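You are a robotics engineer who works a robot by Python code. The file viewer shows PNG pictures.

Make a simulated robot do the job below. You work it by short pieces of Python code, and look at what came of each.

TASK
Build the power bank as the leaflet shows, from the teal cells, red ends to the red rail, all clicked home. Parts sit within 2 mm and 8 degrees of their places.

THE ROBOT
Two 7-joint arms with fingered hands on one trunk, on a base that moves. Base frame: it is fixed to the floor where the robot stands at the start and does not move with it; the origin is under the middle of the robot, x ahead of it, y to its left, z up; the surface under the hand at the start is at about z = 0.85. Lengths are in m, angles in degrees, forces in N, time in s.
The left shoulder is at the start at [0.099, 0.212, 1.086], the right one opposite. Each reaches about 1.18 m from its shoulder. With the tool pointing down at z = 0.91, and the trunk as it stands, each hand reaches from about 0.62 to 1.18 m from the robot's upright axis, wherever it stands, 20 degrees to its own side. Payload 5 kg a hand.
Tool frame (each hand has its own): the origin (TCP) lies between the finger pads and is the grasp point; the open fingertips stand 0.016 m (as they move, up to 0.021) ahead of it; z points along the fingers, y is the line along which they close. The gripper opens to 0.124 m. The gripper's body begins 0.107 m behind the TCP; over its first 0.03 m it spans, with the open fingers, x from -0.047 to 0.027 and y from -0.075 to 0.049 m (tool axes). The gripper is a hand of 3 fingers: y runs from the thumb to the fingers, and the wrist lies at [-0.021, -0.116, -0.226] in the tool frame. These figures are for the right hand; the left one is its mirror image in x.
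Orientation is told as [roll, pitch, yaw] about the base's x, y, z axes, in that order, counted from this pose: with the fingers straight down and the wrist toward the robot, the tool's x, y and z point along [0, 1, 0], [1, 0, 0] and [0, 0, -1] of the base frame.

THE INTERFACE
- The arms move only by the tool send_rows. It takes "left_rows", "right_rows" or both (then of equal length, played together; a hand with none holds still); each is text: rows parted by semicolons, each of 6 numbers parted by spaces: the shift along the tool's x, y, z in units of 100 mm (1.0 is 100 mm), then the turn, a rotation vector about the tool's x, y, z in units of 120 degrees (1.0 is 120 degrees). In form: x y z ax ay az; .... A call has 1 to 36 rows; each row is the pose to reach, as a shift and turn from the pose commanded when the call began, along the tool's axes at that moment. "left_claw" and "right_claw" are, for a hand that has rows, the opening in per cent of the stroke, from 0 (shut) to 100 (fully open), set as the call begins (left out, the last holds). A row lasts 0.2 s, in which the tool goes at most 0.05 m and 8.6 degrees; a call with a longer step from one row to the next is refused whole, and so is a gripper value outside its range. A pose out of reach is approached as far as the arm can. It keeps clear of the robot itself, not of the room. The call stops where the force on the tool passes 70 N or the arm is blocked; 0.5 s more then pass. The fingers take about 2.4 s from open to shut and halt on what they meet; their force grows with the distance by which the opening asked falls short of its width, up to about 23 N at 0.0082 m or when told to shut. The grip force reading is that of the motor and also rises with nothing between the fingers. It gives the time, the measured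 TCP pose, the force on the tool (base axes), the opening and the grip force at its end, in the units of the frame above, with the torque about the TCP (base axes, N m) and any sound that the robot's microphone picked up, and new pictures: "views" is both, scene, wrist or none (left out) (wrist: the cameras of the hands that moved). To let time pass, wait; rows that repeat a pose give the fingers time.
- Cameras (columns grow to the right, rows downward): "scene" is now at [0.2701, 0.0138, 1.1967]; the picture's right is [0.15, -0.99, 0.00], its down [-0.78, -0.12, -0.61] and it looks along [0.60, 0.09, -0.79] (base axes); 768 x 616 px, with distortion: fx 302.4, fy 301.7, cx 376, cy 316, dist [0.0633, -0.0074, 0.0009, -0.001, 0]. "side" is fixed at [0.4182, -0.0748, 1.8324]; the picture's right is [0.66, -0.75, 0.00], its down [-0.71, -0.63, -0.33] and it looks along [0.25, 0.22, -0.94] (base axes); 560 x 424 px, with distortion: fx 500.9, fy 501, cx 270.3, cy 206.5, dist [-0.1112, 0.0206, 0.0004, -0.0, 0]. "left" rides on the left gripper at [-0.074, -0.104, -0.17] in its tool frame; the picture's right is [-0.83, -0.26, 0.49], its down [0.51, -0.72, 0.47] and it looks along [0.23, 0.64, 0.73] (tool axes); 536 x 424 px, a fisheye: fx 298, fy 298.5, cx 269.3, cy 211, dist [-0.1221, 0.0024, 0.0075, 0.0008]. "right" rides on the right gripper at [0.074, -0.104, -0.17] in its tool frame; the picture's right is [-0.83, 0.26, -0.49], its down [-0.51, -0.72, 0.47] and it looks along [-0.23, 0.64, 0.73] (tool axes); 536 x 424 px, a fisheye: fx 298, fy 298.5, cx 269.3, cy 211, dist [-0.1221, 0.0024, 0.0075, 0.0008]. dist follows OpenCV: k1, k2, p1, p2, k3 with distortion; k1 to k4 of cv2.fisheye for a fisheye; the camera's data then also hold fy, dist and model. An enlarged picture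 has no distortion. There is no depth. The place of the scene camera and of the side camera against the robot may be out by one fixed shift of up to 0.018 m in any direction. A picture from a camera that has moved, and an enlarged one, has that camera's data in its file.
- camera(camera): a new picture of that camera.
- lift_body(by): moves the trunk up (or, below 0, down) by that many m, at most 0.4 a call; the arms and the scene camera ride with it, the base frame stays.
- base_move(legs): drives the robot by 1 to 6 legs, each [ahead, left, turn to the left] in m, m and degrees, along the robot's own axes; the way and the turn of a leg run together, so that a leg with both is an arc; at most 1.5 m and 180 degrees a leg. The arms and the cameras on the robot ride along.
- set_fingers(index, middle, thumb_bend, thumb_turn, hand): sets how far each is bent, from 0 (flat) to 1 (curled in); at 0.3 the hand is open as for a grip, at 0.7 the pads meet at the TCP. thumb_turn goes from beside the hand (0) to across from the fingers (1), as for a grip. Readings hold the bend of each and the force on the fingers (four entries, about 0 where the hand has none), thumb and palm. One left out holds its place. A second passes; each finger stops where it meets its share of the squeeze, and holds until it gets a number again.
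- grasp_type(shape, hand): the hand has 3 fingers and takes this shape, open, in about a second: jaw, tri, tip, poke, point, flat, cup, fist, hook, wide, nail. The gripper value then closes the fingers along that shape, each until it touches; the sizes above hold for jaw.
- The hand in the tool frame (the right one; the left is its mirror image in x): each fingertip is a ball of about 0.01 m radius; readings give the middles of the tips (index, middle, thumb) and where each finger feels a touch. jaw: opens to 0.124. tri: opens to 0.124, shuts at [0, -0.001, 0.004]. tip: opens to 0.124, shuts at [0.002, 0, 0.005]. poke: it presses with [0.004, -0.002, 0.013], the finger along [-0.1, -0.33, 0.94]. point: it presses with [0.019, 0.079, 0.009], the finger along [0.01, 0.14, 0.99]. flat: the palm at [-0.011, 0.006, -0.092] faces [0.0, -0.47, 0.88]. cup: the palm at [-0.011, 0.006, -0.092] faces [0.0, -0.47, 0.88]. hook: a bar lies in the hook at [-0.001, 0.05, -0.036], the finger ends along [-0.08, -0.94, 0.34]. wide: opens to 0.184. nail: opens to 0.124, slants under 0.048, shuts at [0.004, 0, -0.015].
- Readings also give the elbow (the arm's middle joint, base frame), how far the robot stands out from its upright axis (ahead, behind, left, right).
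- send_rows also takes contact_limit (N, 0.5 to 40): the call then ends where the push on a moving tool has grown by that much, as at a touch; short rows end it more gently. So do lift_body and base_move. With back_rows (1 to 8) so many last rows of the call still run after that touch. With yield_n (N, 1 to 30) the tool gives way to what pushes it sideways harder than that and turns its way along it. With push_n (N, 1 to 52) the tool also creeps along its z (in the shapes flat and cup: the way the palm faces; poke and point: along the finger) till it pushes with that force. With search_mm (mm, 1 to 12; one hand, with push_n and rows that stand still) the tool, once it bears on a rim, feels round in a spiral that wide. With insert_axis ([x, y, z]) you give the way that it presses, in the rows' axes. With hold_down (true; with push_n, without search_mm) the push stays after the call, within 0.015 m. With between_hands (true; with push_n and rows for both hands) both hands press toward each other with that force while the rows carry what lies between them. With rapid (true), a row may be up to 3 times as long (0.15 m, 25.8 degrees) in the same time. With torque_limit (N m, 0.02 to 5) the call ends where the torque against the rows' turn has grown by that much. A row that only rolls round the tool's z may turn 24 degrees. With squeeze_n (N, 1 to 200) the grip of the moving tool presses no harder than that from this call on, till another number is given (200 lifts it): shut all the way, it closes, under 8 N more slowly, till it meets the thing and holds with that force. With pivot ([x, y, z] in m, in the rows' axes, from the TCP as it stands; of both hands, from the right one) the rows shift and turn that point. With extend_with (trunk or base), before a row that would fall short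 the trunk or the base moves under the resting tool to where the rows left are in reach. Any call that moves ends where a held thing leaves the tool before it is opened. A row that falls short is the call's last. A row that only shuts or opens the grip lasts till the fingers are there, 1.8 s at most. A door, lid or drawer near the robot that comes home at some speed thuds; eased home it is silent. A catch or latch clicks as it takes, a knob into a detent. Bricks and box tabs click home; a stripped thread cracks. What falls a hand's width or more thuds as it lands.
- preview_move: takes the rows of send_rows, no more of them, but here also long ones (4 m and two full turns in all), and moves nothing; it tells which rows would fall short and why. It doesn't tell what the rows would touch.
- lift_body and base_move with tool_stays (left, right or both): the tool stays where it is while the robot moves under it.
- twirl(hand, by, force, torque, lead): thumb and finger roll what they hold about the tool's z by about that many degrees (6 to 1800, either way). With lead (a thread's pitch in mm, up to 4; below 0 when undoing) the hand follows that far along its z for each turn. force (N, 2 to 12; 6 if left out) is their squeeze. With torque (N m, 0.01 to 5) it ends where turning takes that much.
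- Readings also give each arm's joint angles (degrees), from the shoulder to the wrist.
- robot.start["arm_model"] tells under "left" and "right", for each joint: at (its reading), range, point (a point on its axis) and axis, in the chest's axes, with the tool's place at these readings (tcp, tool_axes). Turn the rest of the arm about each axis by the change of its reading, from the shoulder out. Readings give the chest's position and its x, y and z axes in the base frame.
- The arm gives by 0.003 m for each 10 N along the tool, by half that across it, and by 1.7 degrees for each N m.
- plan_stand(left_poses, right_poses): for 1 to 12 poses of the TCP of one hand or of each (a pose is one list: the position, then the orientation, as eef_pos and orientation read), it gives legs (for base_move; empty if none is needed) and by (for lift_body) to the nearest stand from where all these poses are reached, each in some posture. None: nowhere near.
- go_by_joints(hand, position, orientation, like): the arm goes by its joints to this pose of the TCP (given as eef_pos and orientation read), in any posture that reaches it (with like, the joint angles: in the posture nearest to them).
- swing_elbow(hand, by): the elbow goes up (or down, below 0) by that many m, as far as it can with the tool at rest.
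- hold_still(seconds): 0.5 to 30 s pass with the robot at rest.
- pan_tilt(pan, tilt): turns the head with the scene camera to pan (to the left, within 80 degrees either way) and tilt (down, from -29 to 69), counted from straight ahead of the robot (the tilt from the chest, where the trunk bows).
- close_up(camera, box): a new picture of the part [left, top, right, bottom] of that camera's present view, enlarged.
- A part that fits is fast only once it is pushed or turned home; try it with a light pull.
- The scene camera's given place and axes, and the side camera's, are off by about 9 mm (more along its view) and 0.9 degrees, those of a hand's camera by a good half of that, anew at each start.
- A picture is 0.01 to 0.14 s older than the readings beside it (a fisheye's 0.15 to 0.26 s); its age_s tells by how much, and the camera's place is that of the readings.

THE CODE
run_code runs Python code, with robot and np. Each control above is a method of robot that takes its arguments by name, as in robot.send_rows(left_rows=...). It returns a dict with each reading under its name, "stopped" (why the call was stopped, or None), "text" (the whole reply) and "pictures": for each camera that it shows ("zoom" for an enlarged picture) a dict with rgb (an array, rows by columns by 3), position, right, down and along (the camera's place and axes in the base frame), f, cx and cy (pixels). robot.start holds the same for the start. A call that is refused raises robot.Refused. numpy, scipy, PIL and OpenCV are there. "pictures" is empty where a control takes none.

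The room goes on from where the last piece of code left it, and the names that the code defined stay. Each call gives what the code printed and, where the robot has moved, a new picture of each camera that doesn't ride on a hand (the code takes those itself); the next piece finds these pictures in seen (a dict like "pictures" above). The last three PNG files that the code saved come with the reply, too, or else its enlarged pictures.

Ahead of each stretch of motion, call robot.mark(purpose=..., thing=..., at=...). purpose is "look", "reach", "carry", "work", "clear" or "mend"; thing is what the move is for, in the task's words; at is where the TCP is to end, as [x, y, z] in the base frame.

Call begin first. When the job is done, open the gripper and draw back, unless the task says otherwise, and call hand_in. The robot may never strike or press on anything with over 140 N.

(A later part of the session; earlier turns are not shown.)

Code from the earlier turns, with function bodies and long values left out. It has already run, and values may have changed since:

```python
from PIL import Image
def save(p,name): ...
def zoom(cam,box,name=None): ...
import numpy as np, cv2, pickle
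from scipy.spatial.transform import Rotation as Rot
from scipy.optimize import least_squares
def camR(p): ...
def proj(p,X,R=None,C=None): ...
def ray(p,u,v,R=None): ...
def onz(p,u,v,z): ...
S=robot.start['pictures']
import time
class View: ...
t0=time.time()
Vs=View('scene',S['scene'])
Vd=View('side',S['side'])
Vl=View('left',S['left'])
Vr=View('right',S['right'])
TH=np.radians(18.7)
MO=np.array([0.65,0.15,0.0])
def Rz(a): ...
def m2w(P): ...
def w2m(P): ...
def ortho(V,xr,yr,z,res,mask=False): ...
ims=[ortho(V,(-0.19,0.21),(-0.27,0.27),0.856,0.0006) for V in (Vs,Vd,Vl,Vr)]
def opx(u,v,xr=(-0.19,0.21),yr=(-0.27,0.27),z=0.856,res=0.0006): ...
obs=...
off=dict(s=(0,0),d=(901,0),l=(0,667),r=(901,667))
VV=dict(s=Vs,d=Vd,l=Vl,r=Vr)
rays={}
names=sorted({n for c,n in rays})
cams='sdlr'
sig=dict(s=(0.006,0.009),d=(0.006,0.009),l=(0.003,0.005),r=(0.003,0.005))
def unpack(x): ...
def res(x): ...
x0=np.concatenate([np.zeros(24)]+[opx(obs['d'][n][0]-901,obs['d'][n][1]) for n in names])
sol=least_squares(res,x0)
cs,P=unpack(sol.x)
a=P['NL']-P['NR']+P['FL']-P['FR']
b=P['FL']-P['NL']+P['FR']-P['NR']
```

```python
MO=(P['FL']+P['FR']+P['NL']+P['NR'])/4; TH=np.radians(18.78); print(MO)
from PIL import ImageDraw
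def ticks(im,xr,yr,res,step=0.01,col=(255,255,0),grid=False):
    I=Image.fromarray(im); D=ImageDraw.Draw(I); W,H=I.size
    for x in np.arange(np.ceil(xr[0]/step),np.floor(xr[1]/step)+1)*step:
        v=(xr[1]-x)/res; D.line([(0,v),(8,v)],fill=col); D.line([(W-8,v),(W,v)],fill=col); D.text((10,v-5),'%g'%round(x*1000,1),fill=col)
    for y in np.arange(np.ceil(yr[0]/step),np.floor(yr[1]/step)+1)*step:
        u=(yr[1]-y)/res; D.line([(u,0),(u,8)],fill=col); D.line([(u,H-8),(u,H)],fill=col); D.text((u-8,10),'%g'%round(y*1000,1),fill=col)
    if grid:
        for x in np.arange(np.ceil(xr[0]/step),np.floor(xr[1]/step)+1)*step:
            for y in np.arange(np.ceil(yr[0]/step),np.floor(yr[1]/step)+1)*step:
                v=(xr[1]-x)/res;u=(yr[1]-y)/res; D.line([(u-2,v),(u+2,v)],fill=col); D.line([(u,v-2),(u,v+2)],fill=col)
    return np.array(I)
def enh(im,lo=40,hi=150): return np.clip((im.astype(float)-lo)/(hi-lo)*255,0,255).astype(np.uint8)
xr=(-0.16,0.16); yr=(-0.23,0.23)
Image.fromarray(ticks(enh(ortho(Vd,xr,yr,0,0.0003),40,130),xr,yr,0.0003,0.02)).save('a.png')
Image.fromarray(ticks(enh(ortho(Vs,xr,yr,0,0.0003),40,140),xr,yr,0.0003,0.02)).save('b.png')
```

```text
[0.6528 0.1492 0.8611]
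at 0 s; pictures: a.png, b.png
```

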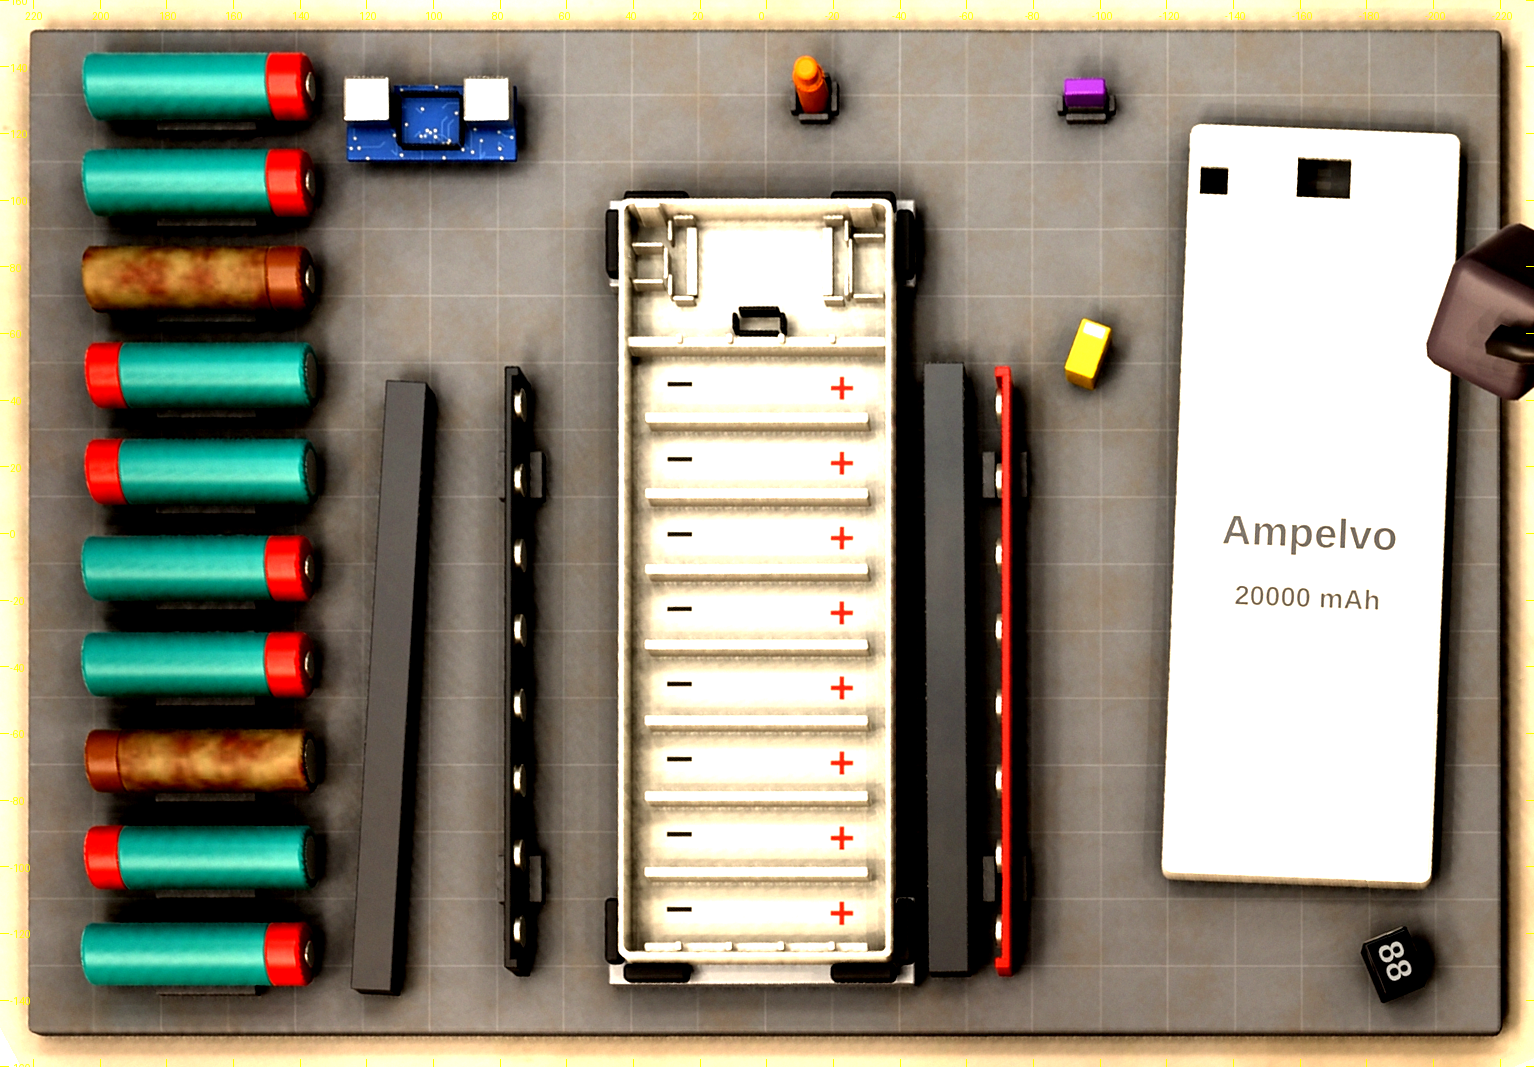

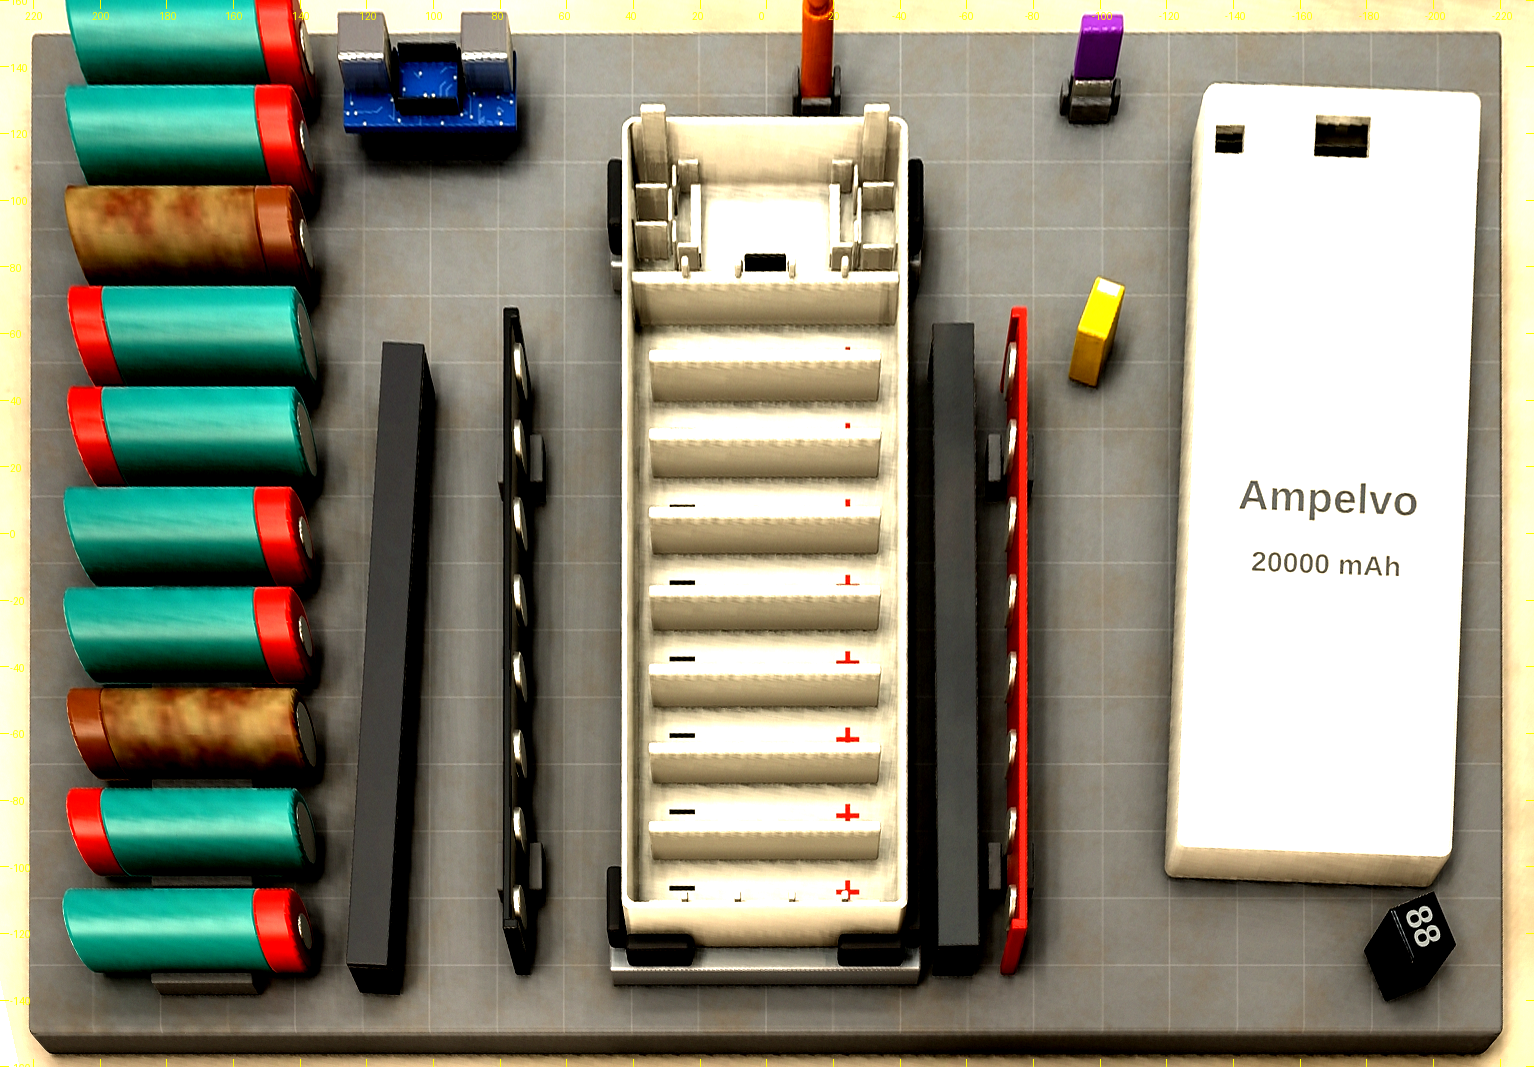

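```python
from scipy.ndimage import gaussian_filter1d
SEG=[]
for x in np.arange(-0.13,0.131,0.02):
    for y in np.arange(-0.215,0.216,0.01): SEG.append((x,y,0))   # line along y, offset in x
for y in np.arange(-0.2,0.201,0.02):
    for x in np.arange(-0.145,0.146,0.01): SEG.append((x,y,1))
SEG=np.array(SEG)
SEG=SEG[~((abs(SEG[:,1])<0.05)&(SEG[:,0]<0.106)&(SEG[:,0]>-0.14))]
def gridobs(V,span=0.002,thr=2.0):
    ds=0.0001; o=np.arange(-span-0.001,span+0.001+1e-9,ds); a=np.linspace(-0.004,0.004,24)
    n=np.where(SEG[:,2:3]==0,[[1,0,0]],[[0,1,0]]).astype(float); t=np.where(SEG[:,2:3]==0,[[0,1,0]],[[1,0,0]]).astype(float)
    c=np.c_[SEG[:,:2],np.zeros(len(SEG))]
    X=c[:,None,None,:]+a[None,:,None,None]*t[:,None,None,:]+o[None,None,:,None]*n[:,None,None,:]
    im,m=V.sample(m2w(X.reshape(-1,len(o),3)),mask=True)
    im=im.reshape(len(SEG),len(a),len(o),3).astype(float); m=m.reshape(len(SEG),-1).all(1)
    g=im.mean(-1); out=[]
    for i in np.where(m)[0]:
        mu=im[i].mean((0,1))
        if not 45<mu.mean()<175 or (mu.max()-mu.min())>0.28*mu.mean(): continue
        pr=g[i].mean(0)
        if g[i].std()>9: continue
        hp=gaussian_filter1d(pr,1.5,mode='nearest')-gaussian_filter1d(pr,6,mode='nearest')
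        k=10+np.argmax(hp[10:-10])
        if hp[k]<thr*0.5 or k==10 or k==len(o)-11: continue
        sm=gaussian_filter1d(pr,1.5,mode='nearest')
        dl=sm[k]-sm[k-8]; dr=sm[k]-sm[k+8]
        if min(dl,dr)<thr or abs(dl-dr)>0.7*max(dl,dr) or max(dl,dr)>30: continue
        kk=k+0.5*(hp[k-1]-hp[k+1])/(hp[k-1]-2*hp[k]+hp[k+1])
        Xo=m2w(c[i]+n[i]*(o[0]+kk*ds)); d=(Xo-V.C)@V.R
        out.append((i,d/np.linalg.norm(d),n[i],c[i],o[0]+kk*ds))
    return out
def gridfit(V,spans=(0.002,0.001,0.0007),verbose=True,prior=(0.003,0.01)):
    for span in spans:
        ob=gridobs(V,span)
        if len(ob)<8: print('few',len(ob)); return None
        D=np.array([o[1] for o in ob]); N=np.array([o[2] for o in ob]); Cc=np.array([o[3] for o in ob])
        def f(x):
            R=Rz(TH).T@V.R@Rot.from_rotvec(x[3:]).as_matrix(); C=w2m(V.C+x[:3]); d=D@R.T
            X=C-d*(C[2]/d[:,2:3]); w=np.sqrt(1-(d*N).sum(1)**2)
            return np.r_[((X-Cc)*N).sum(1)*w/0.00006,x[:3]/prior[0],x[3:]/prior[1]]
        s=least_squares(f,np.zeros(6),loss='soft_l1',x_scale=0.001); s=least_squares(f,s.x,loss='cauchy',x_scale=0.001)
        V.R=V.R@Rot.from_rotvec(s.x[3:]).as_matrix(); V.C=V.C+s.x[:3]
    r=s.fun[:-6]*0.06; V.cov=np.linalg.inv(s.jac.T@s.jac); V.ng=len(ob); V.ob=ob
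    if verbose: print(V.cam,'n',len(ob),'med %.3f mm'%np.median(abs(r)),'inl',(abs(r)<0.15).mean().round(2),'t',(V.C-V.C0)@V.R0*1000,'w',np.degrees(Rot.from_matrix(V.R0.T@V.R).as_rotvec()),'sd',np.sqrt(np.diag(V.cov))[:3]*1000)
    return V
for V in (Vs,Vd,Vl,Vr): gridfit(V)
```

```text
scene n 324 med 0.033 mm inl 0.85 t [-2.6499  7.1909 12.4795] w [-0.6264 -0.1024 -0.1294] sd [0.0388 0.0724 0.0736]
side n 376 med 0.048 mm inl 0.94 t [-0.7382 -1.3699 16.5843] w [-0.2779  0.2744 -0.2922] sd [0.3212 0.3604 0.2058]
left n 333 med 0.045 mm inl 0.96 t [ 2.1628  0.3262 -6.3705] w [-0.1627 -0.5088  0.9015] sd [0.0537 0.0792 0.07  ]
right n 269 med 0.040 mm inl 0.84 t [-0.4088  0.0471  3.4467] w [ 0.0743  0.3685 -0.2249] sd [0.1902 0.099  0.1011]
at 0 s; pictures: none, as the robot has not moved
```

```python
def gray(im): return im.astype(np.float32).mean(-1)
def edg(im,s=1.2):
    g=np.log(cv2.GaussianBlur(im.astype(np.float32),(0,0),s)+10)
    return np.concatenate([cv2.Sobel(g,cv2.CV_32F,1,0),cv2.Sobel(g,cv2.CV_32F,0,1)],-1)
def sweep(Vs_,xr,yr,zr,res=0.00015,dz=0.0002):
    zs=np.arange(zr[0],zr[1],dz); sc=[]
    for z in zs:
        E=[edg(ortho(V,xr,yr,z,res)).ravel() for V in Vs_]; E=[e/np.linalg.norm(e) for e in E]
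        sc.append(np.mean([E[i]@E[j] for i in range(len(E)) for j in range(i)]))
    sc=np.array(sc); k=[i for i in range(1,len(zs)-1) if sc[i]>sc[i-1] and sc[i]>=sc[i+1]]
    k=sorted(k,key=lambda i:-sc[i])[:3]
    return [(round(zs[i]*1000,1),round(float(sc[i]),2)) for i in k]
A=[Vs,Vd,Vl,Vr]; B=[Vd,Vl,Vr]
mm=lambda *a: tuple(x/1000 for x in a)
print('plus',sweep(B,mm(-6,2),mm(-28,-19),mm(0,30)))
print('lid text',sweep(A,mm(-25,5),mm(-190,-135),mm(0,30)))
print('88',sweep(A,mm(-138,-122),mm(-197,-183),mm(0,30)))
print('board',sweep([Vs,Vd,Vl],mm(111,116),mm(77,122),mm(0,30)))
print('yellow',sweep(A,mm(54,63),mm(-105,-94),mm(0,30)))
def multi(Vs_,xr,yr,z,res,name,cols=2,step=0.005,lo=0,hi=255,grid=False):
    ims=[ticks(enh(ortho(V,mm(*xr),mm(*yr),z/1000,res/1000),lo,hi),mm(*xr),mm(*yr),res/1000,step,col=(255,0,255),grid=grid) for V in Vs_]
    while len(ims)%cols: ims.append(ims[0]*0)
    Image.fromarray(np.vstack([np.hstack(ims[i:i+cols]) for i in range(0,len(ims),cols)])).save(name)
multi(A,(45,110),(-48,48),8,0.11,'a.png')
multi(A,(45,110),(-48,48),22,0.11,'b.png')
```

```text
plus [(np.float64(8.0), 0.95), (np.float64(27.0), 0.16), (np.float64(20.6), 0.15)]
lid text [(np.float64(10.2), 0.89), (np.float64(13.0), 0.12), (np.float64(7.6), 0.1)]
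88 [(np.float64(14.0), 0.77), (np.float64(1.4), 0.06), (np.float64(25.8), 0.05)]
board [(np.float64(8.8), 0.48), (np.float64(15.2), 0.2), (np.float64(25.0), 0.19)]
yellow [(np.float64(11.0), 0.84), (np.float64(7.2), 0.14), (np.float64(4.4), 0.11)]
at 0 s; pictures: a.png, b.png
```

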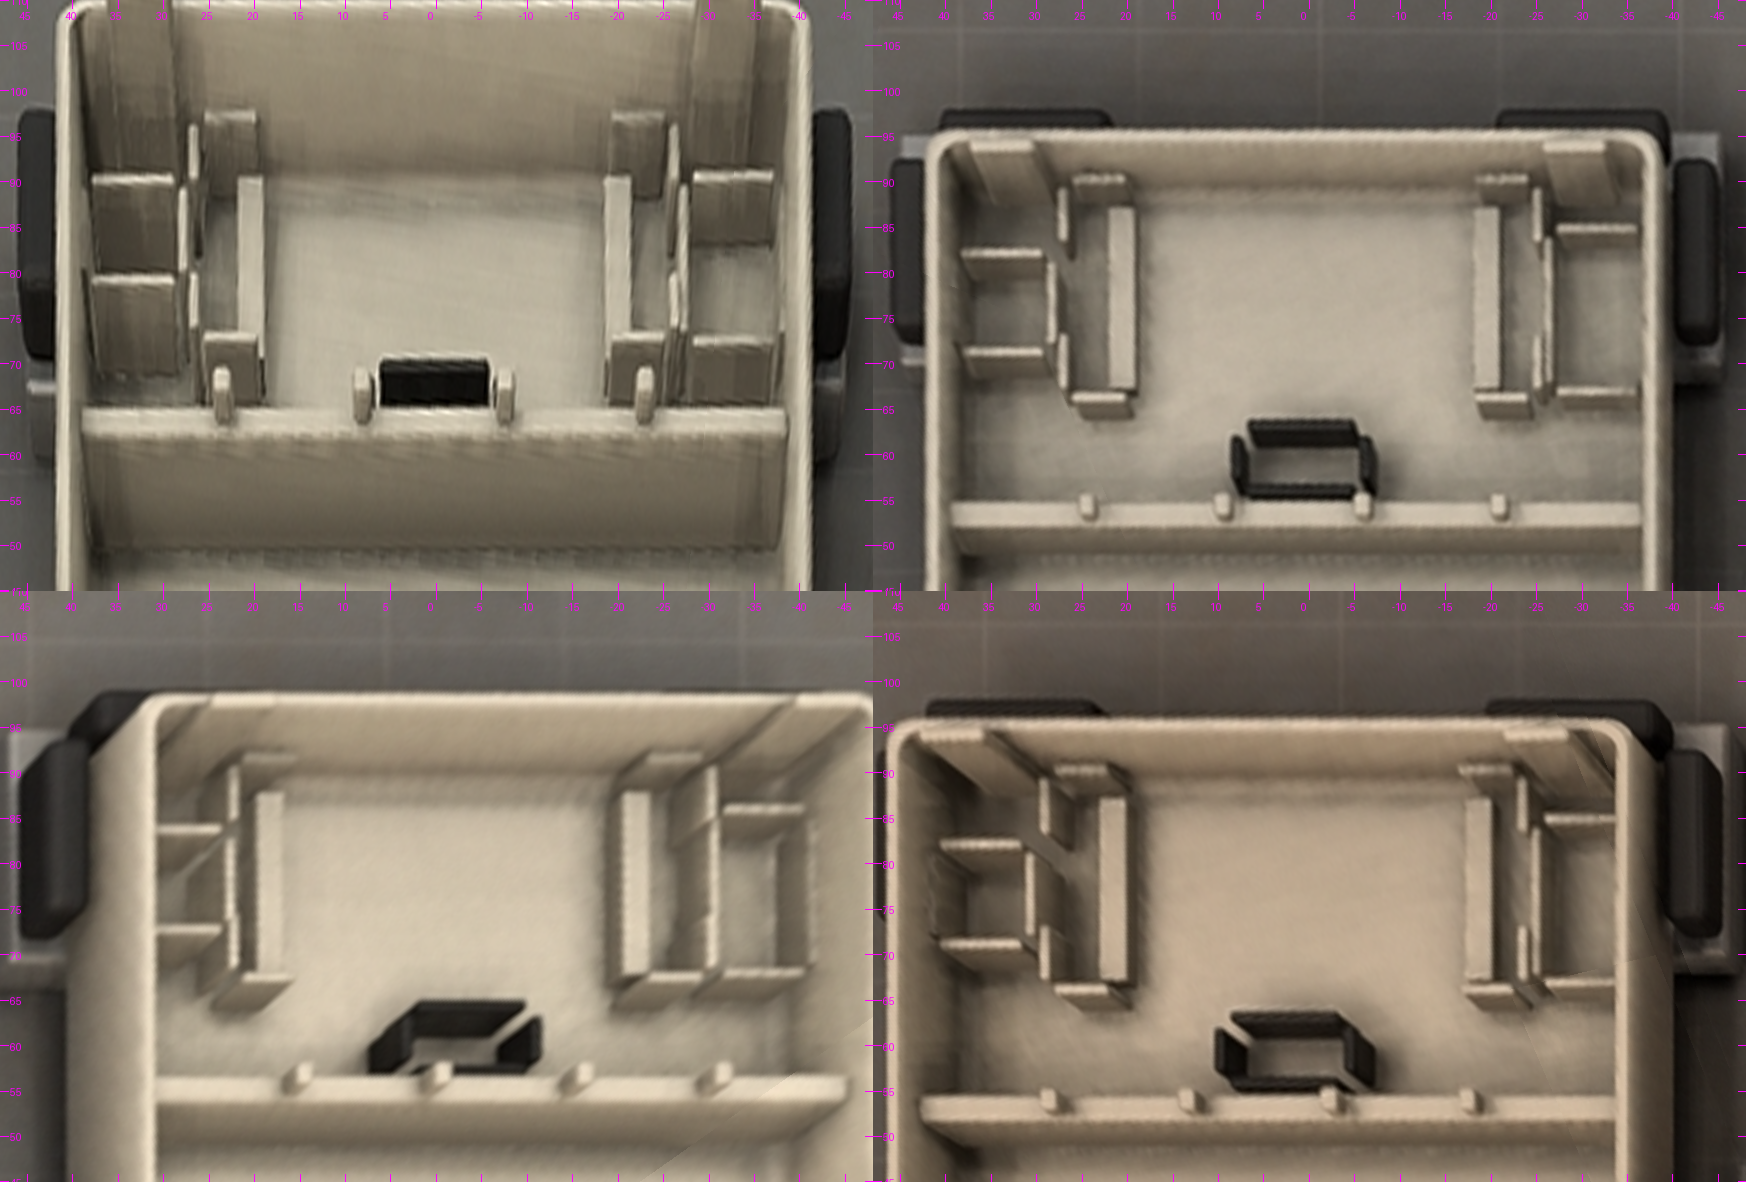

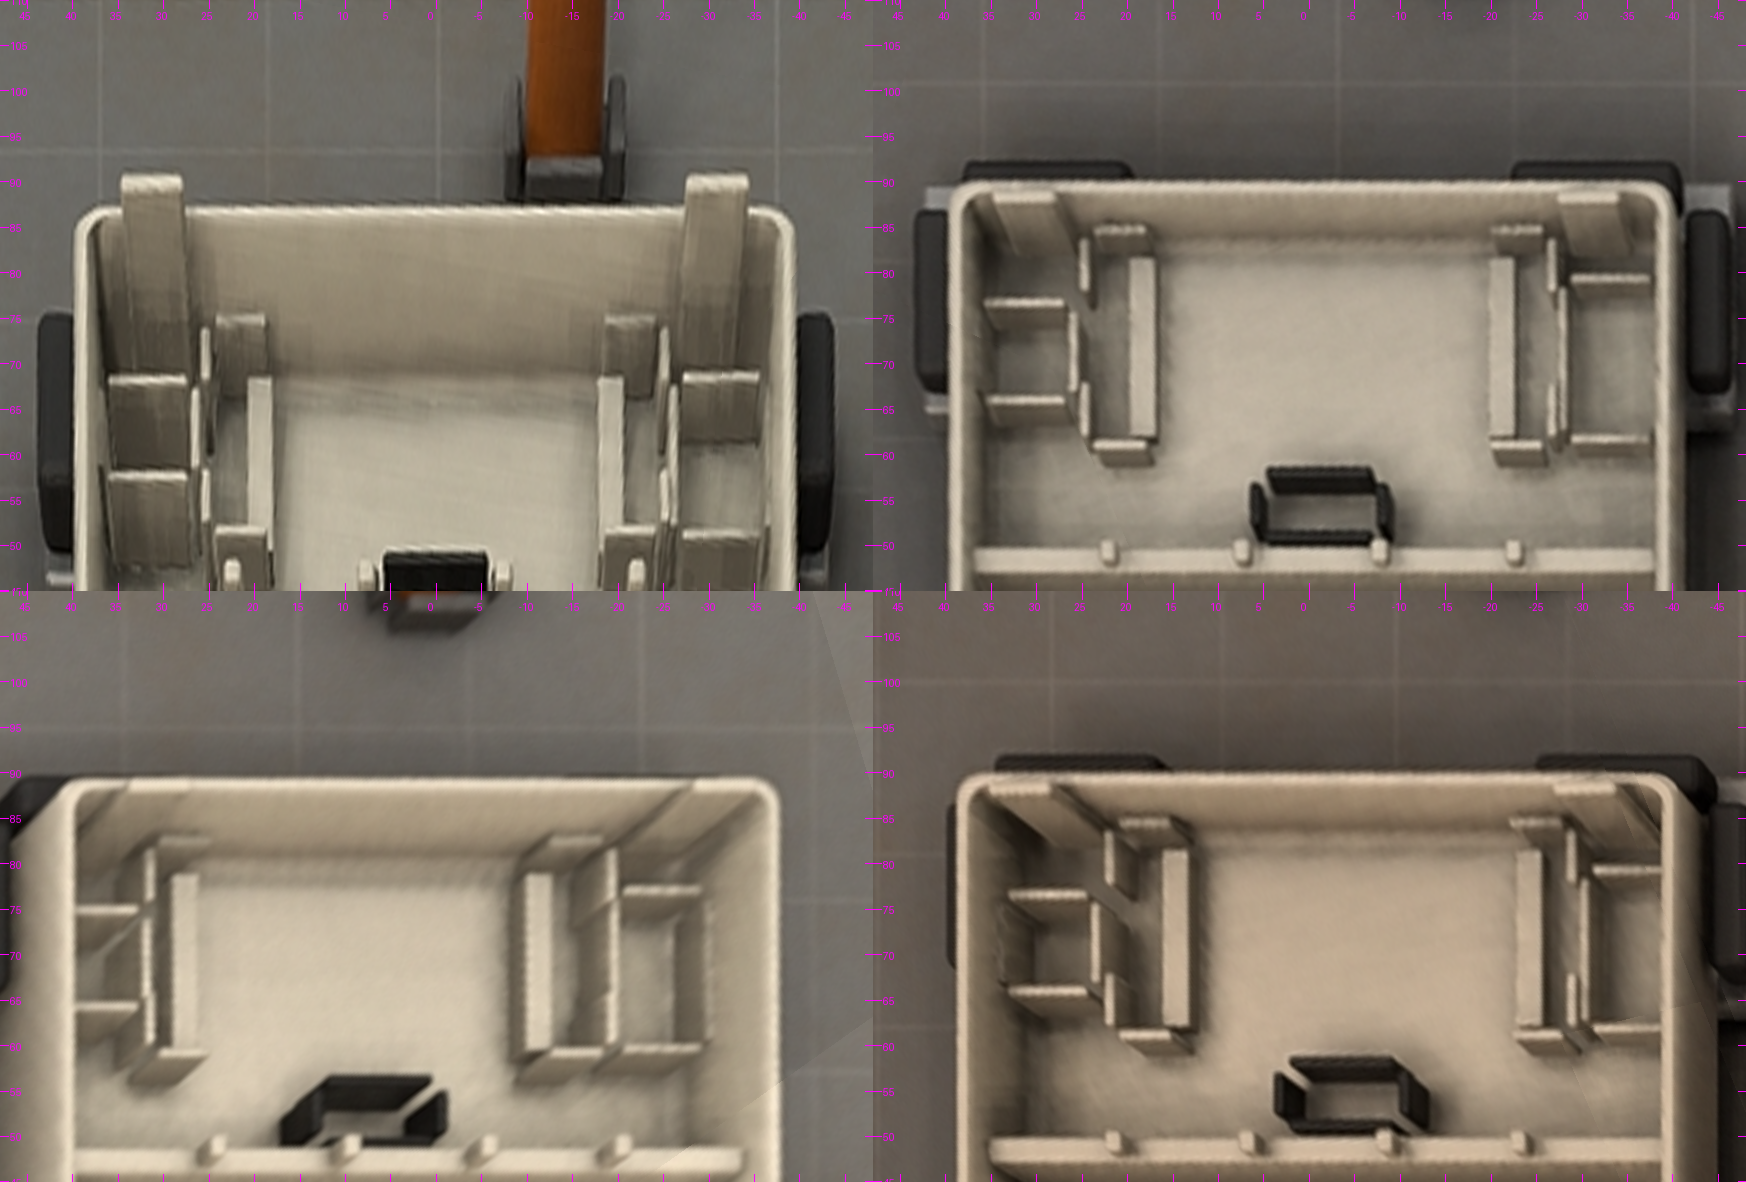

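```python
def tri(pairs):
    A_=np.zeros((3,3)); b=np.zeros(3); L=[]
    for V,Pm in pairs:
        C=w2m(V.C)*1000; d=np.array(Pm,float)-C; d/=np.linalg.norm(d); M=np.eye(3)-np.outer(d,d); A_+=M; b+=M@C; L.append((M,C))
    X=np.linalg.solve(A_,b); return X,max(np.linalg.norm(M@(X-C)) for M,C in L)
def picks(Vs_,xr,yr,z,res,D,cols=2):
    W=len(np.arange(yr[1]/1000,yr[0]/1000,-res/1000)); H=len(np.arange(xr[1]/1000,xr[0]/1000,-res/1000)); out={}
    for n,pts in D.items():
        pr=[(Vs_[int(u//W)+cols*int(v//H)],(xr[1]-(v%H)*res,yr[1]-(u%W)*res,z)) for u,v in pts]
        X,e=tri(pr); out[n]=X; print(n,X.round(2),'err %.2f'%e)
    return out
G=picks(A,(45,110),(-48,48),8,0.11,dict(
 fuse_back=[(434,360),(1302,423),(470,1003),(1287,1015)],fuse_left=[(1236,459),(407,1040),(1220,1051)],fuse_right=[(1365,459),(535,1039),(1350,1051)],
 but_back=[(133,177),(1003,252),(981,844)],but_front=[(133,279),(1003,351),(981,943)],but_right=[(183,228),(1052,301),(1030,893)],
 yel_back=[(732,174),(1597,229),(764,809)],yel_front=[(732,339),(1597,392),(763,972)],yel_left=[(683,256),(1548,310),(713,890),(1536,902)],
 bl=[(231,114),(1100,179),(1081,769)],fl=[(230,337),(1099,397),(1080,988)],br=[(638,114),(1502,179),(675,756),(1485,769)],fr=[(637,337),(1501,397),(674,975),(1485,988)],
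 sideL=[(193,148),(1062,213),(234,790),(1044,803)],sideR=[(674,148),(1537,213),(1522,803)],
 ledge=[(250,177),(1122,207),(270,792),(1112,798)],peg1=[(221,371),(1087,499),(303,1070),(1049,1095)],peg2=[(361,371),(1221,499),(440,1070),(1187,1095)],
 peg3=[(505,372),(1363,499),(584,1070),(1329,1095)],peg4=[(645,371),(1498,499),(720,1070),(1467,1095)],tab=[(1003,145),(243,703),(953,736)]))
multi(A,(-145,-85),(-85,50),22,0.14,'a.png')
multi(A,(10,75),(-110,-20),10,0.11,'b.png')
multi(A,(100,160),(60,150),9,0.11,'c.png')
```

```text
fuse_back [61.48  0.12 13.58] err 0.27
fuse_left [57.42  7.21 13.65] err 0.06
fuse_right [57.54 -6.83 13.45] err 0.04
but_back [79.5  32.51 14.96] err 0.08
but_front [68.79 32.54 14.82] err 0.05
but_right [74.19 27.18 14.89] err 0.06
yel_back [ 82.86 -32.09  13.  ] err 0.08
yel_front [ 65.14 -32.08  12.9 ] err 0.12
yel_left [ 74.07 -26.74  12.86] err 0.13
bl [87.93 22.09 13.97] err 0.05
fl [64.2  22.24 13.78] err 0.09
br [ 87.99 -21.76  13.9 ] err 0.12
fr [ 64.25 -21.69  13.75] err 0.10
sideL [84.25 26.19 13.95] err 0.04
sideR [ 84.23 -25.7   13.98] err 0.03
ledge [86.06 20.23 10.87] err 0.10
peg1 [50.68 22.59 20.01] err 0.22
peg2 [50.7   7.91 19.98] err 0.23
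peg3 [50.66 -7.39 20.02] err 0.19
peg4 [ 50.72 -22.09  19.95] err 0.26
tab [87.8  31.13 22.99] err 0.20
at 0 s; pictures: a.png, b.png, c.png
```

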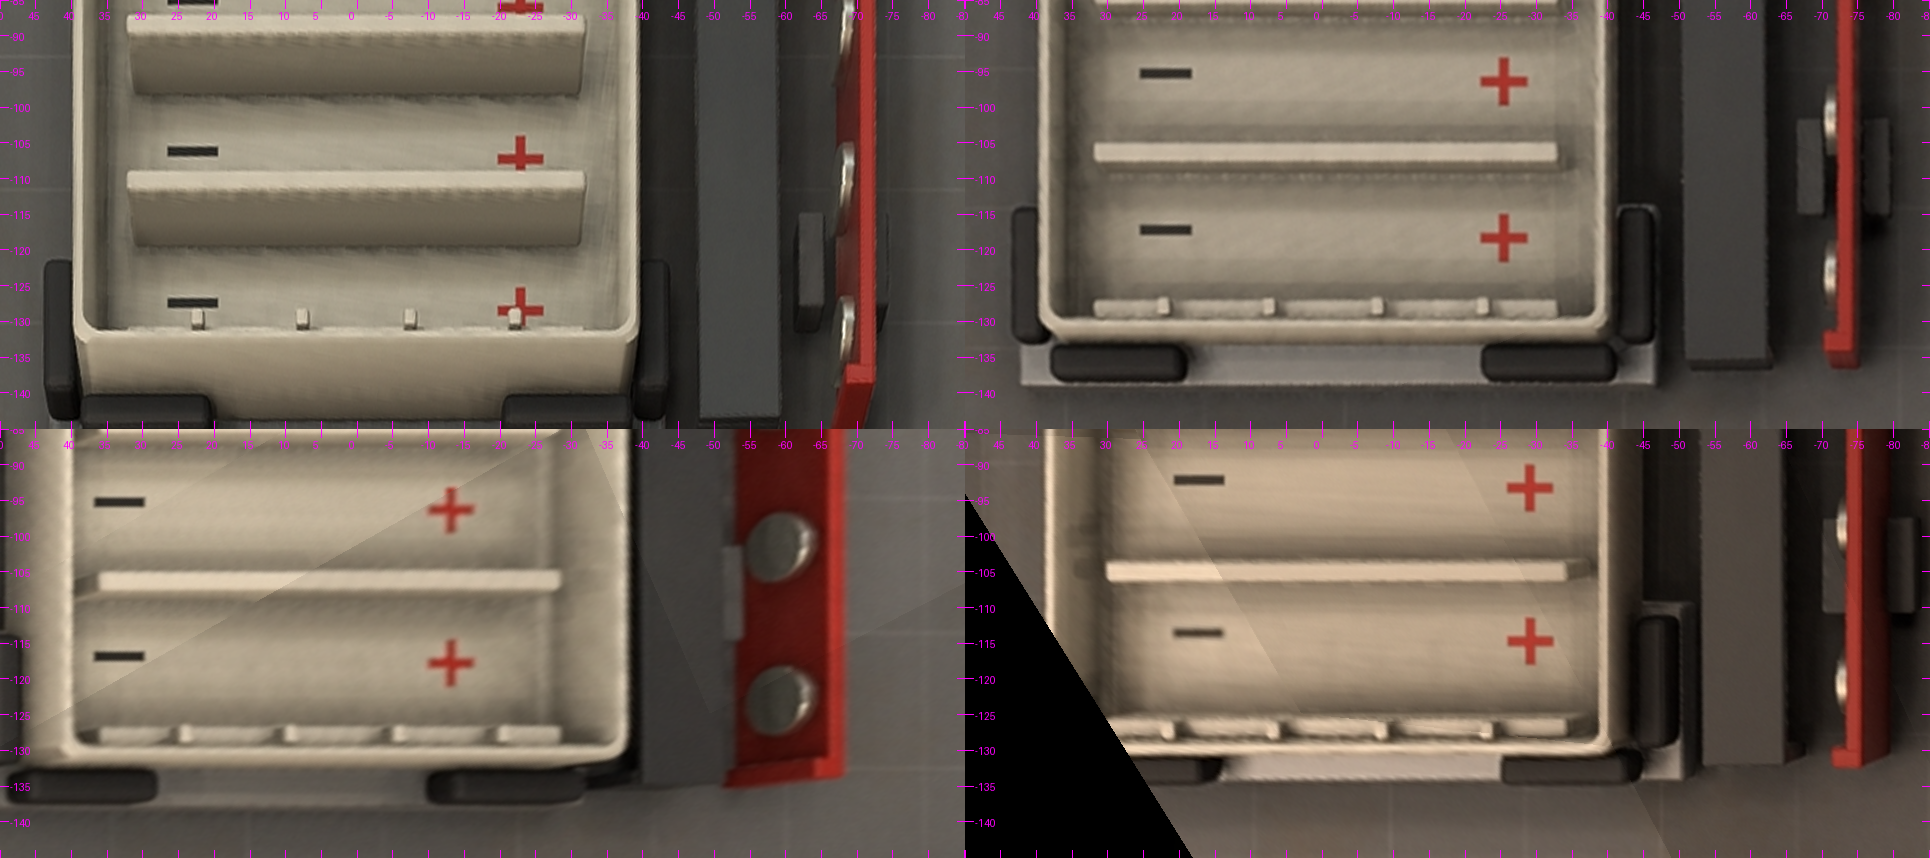

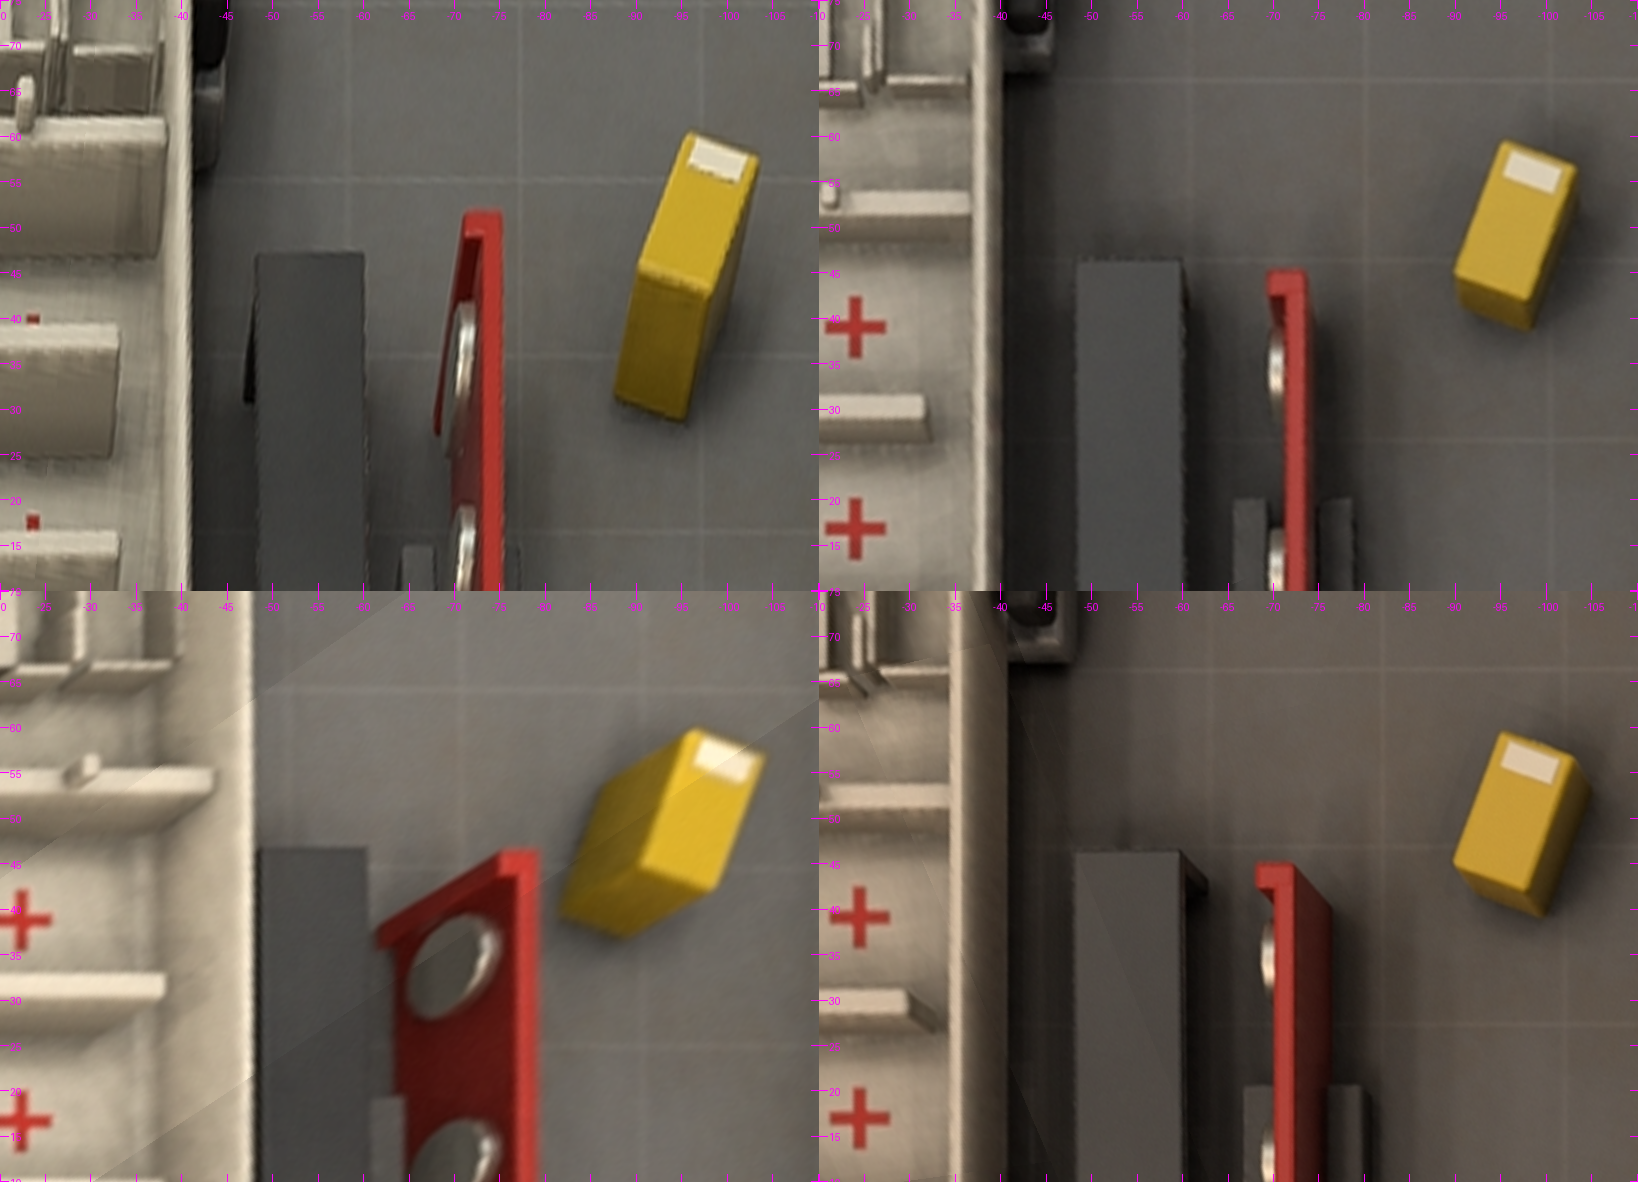

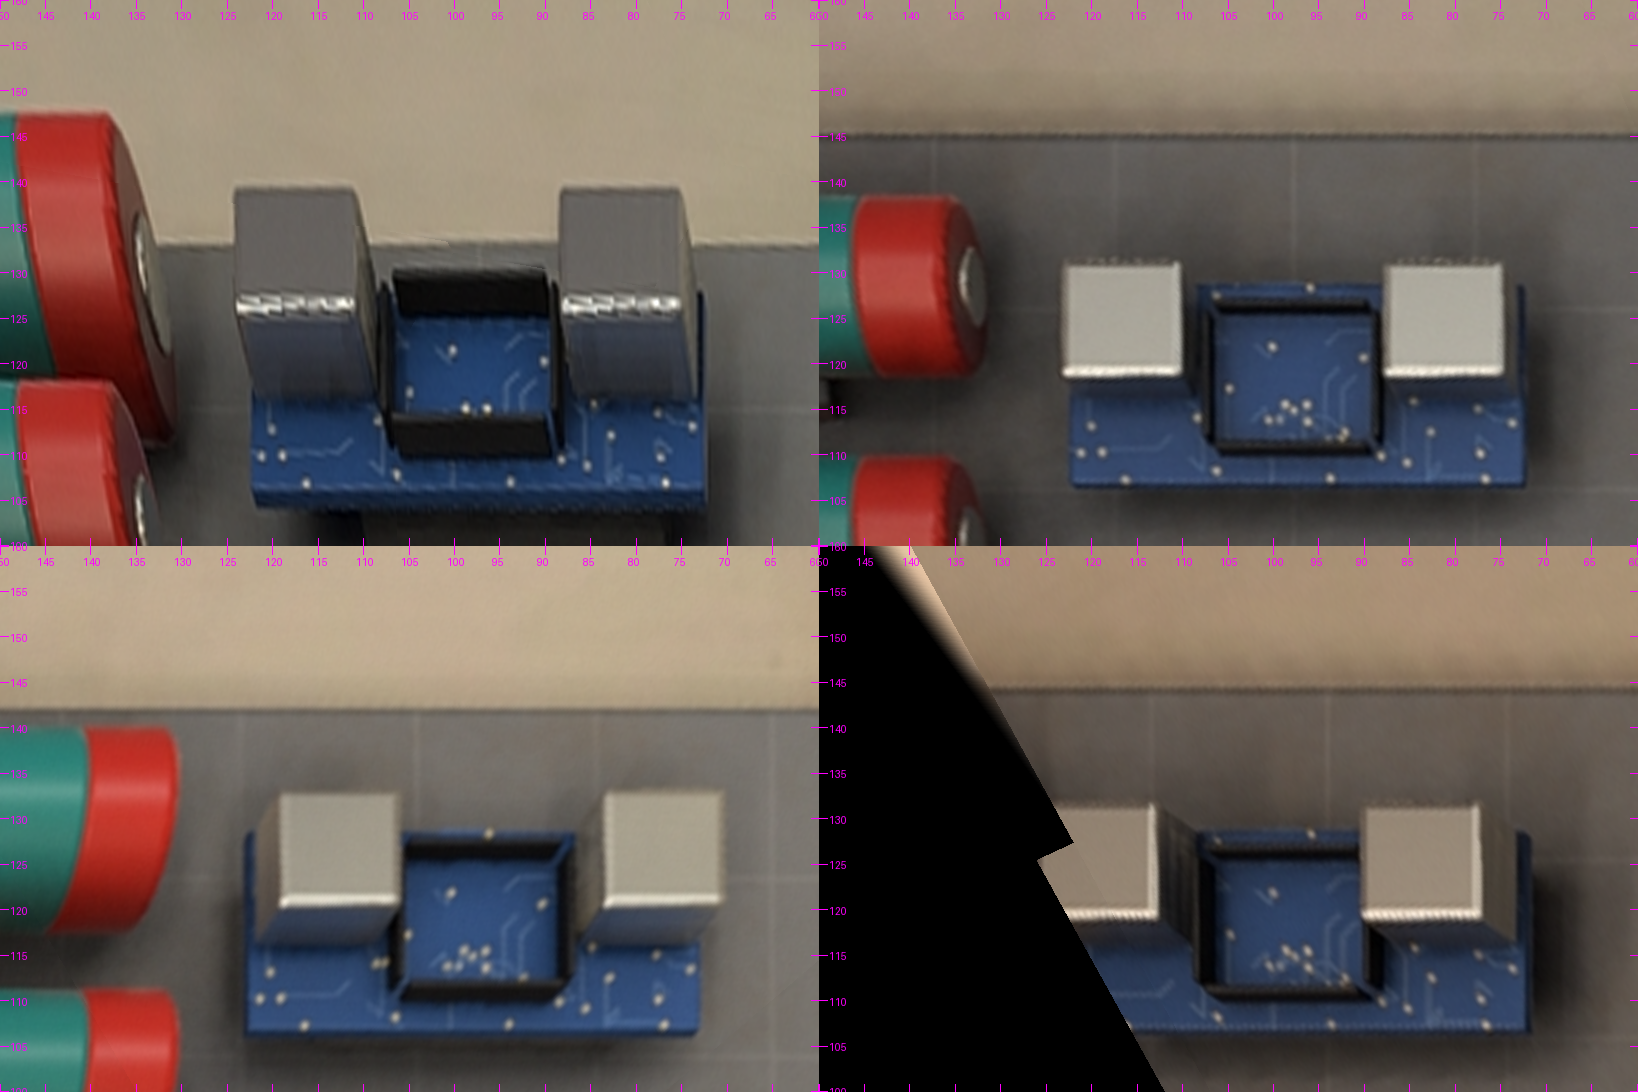

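```python
G.update(picks(A,(-145,-85),(-85,50),22,0.14,dict(
 ribL=[(127,180),(1094,152),(98,580),(1106,571)],ribR=[(586,180),(1557,152),(560,580),(1567,571)],
 npeg1=[(197,313),(1163,304),(186,733),(1167,728)],npeg4=[(515,313),(1482,304),(505,733),(1486,728)],
 rail_near_out=[(875,381),(1852,348),(843,777),(1846,766)],rail_near_in=[(846,381),(1824,348),(814,777),(1819,766)],
 bar_near_r=[(780,417),(1769,358),(1785,764)],bar_near_l=[(699,417),(1686,358),(1703,764)],
 plus1=[(520,311),(1504,238),(451,663),(1530,641)],minus1=[(193,303),(1165,230),(119,656),(1198,633)],
 rimR=[(633,250),(1601,250),(1603,650)],rimL=[(78,250),(1044,250),(76,650),(1048,650)])))
G.update(picks(A,(10,75),(-110,-20),10,0.11,dict(
 rail_far_out=[(501,211),(1305,270),(539,850),(1293,863)],rail_far_in=[(464,211),(1268,270),(502,850),(1256,863)],
 bar_far_l=[(256,253),(1077,260),(258,847),(1076,851)],bar_far_r=[(363,253),(1183,260),(367,847),(1180,851)],
 y1=[(689,130),(1503,140),(693,728),(1502,731)],y2=[(760,157),(1577,167),(767,754),(1575,758)],y3=[(708,290),(1529,300),(716,888),(1526,891)],y4=[(637,263),(1454,273),(641,862),(1453,864)],
 divR=[(166,128),(213,777)])))
G.update(picks(A,(100,160),(60,150),9,0.11,dict(
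 b_nl=[(252,490),(1070,484),(245,1031)],b_nr=[(706,490),(1524,484),(699,1031)],b_fr=[(704,290),(1524,285),(1530,831)],
 usbL_fl=[(234,186),(1062,262),(280,792)],usbL_nr=[(354,300),(1182,373),(400,903)],usbR_fl=[(560,186),(1384,262),(604,792)],usbR_nr=[(680,300),(1503,373),(724,903)],
 sock_back=[(470,270),(1293,302),(485,842),(1286,849)],sock_front=[(470,416),(1293,443),(485,983),(1286,990)])))
multi(A,(110,165),(-115,5),10,0.13,'a.png')
multi(A,(-150,-90),(-215,-110),10,0.12,'b.png')
multi(A,(85,145),(-215,-115),10,0.12,'c.png')
```

```text
ribL [-105.2    32.89   16.85] err 0.11
ribR [-105.23  -32.43   16.97] err 0.12
npeg1 [-127.19   22.63   20.12] err 0.15
npeg4 [-127.19  -22.19   20.14] err 0.14
rail_near_out [-133.03  -73.15   16.6 ] err 1.28
rail_near_in [-133.    -69.17   16.46] err 1.17
bar_near_r [-133.22  -61.48   10.36] err 0.20
bar_near_l [-133.23  -49.69   10.38] err 0.22
plus1 [-115.73  -23.79    8.1 ] err 0.09
minus1 [-114.62   24.26    8.12] err 0.10
rimR [-117.65  -38.63   18.95] err 1.78
rimL [-117.27   39.19   19.95] err 2.33
rail_far_out [ 43.22 -73.79  15.95] err 0.09
rail_far_in [ 43.21 -69.78  15.95] err 0.08
bar_far_l [ 46.48 -48.24  10.28] err 0.23
bar_far_r [ 46.33 -59.91  10.55] err 0.21
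y1 [ 59.29 -95.36  10.96] err 0.15
y2 [  56.35 -103.35   10.97] err 0.14
y3 [ 41.8  -97.9   10.84] err 0.29
y4 [ 44.76 -89.86  10.79] err 0.10
divR [ 50.46 -37.51  17.09] err 0.09
b_nl [107.17 122.63   8.24] err 0.11
b_nr [107.16  72.61   8.26] err 0.13
b_fr [129.08  72.55   8.24] err 0.25
usbL_fl [128.42 121.69  15.22] err 0.17
usbL_nr [116.37 108.69  15.13] err 0.19
usbR_fl [128.46  86.54  15.18] err 0.18
usbR_nr [116.37  73.57  15.12] err 0.15
sock_back [125.86  97.44  11.19] err 0.36
sock_front [110.44  97.48  11.03] err 0.25
at 0 s; pictures: a.png, b.png, c.png
```

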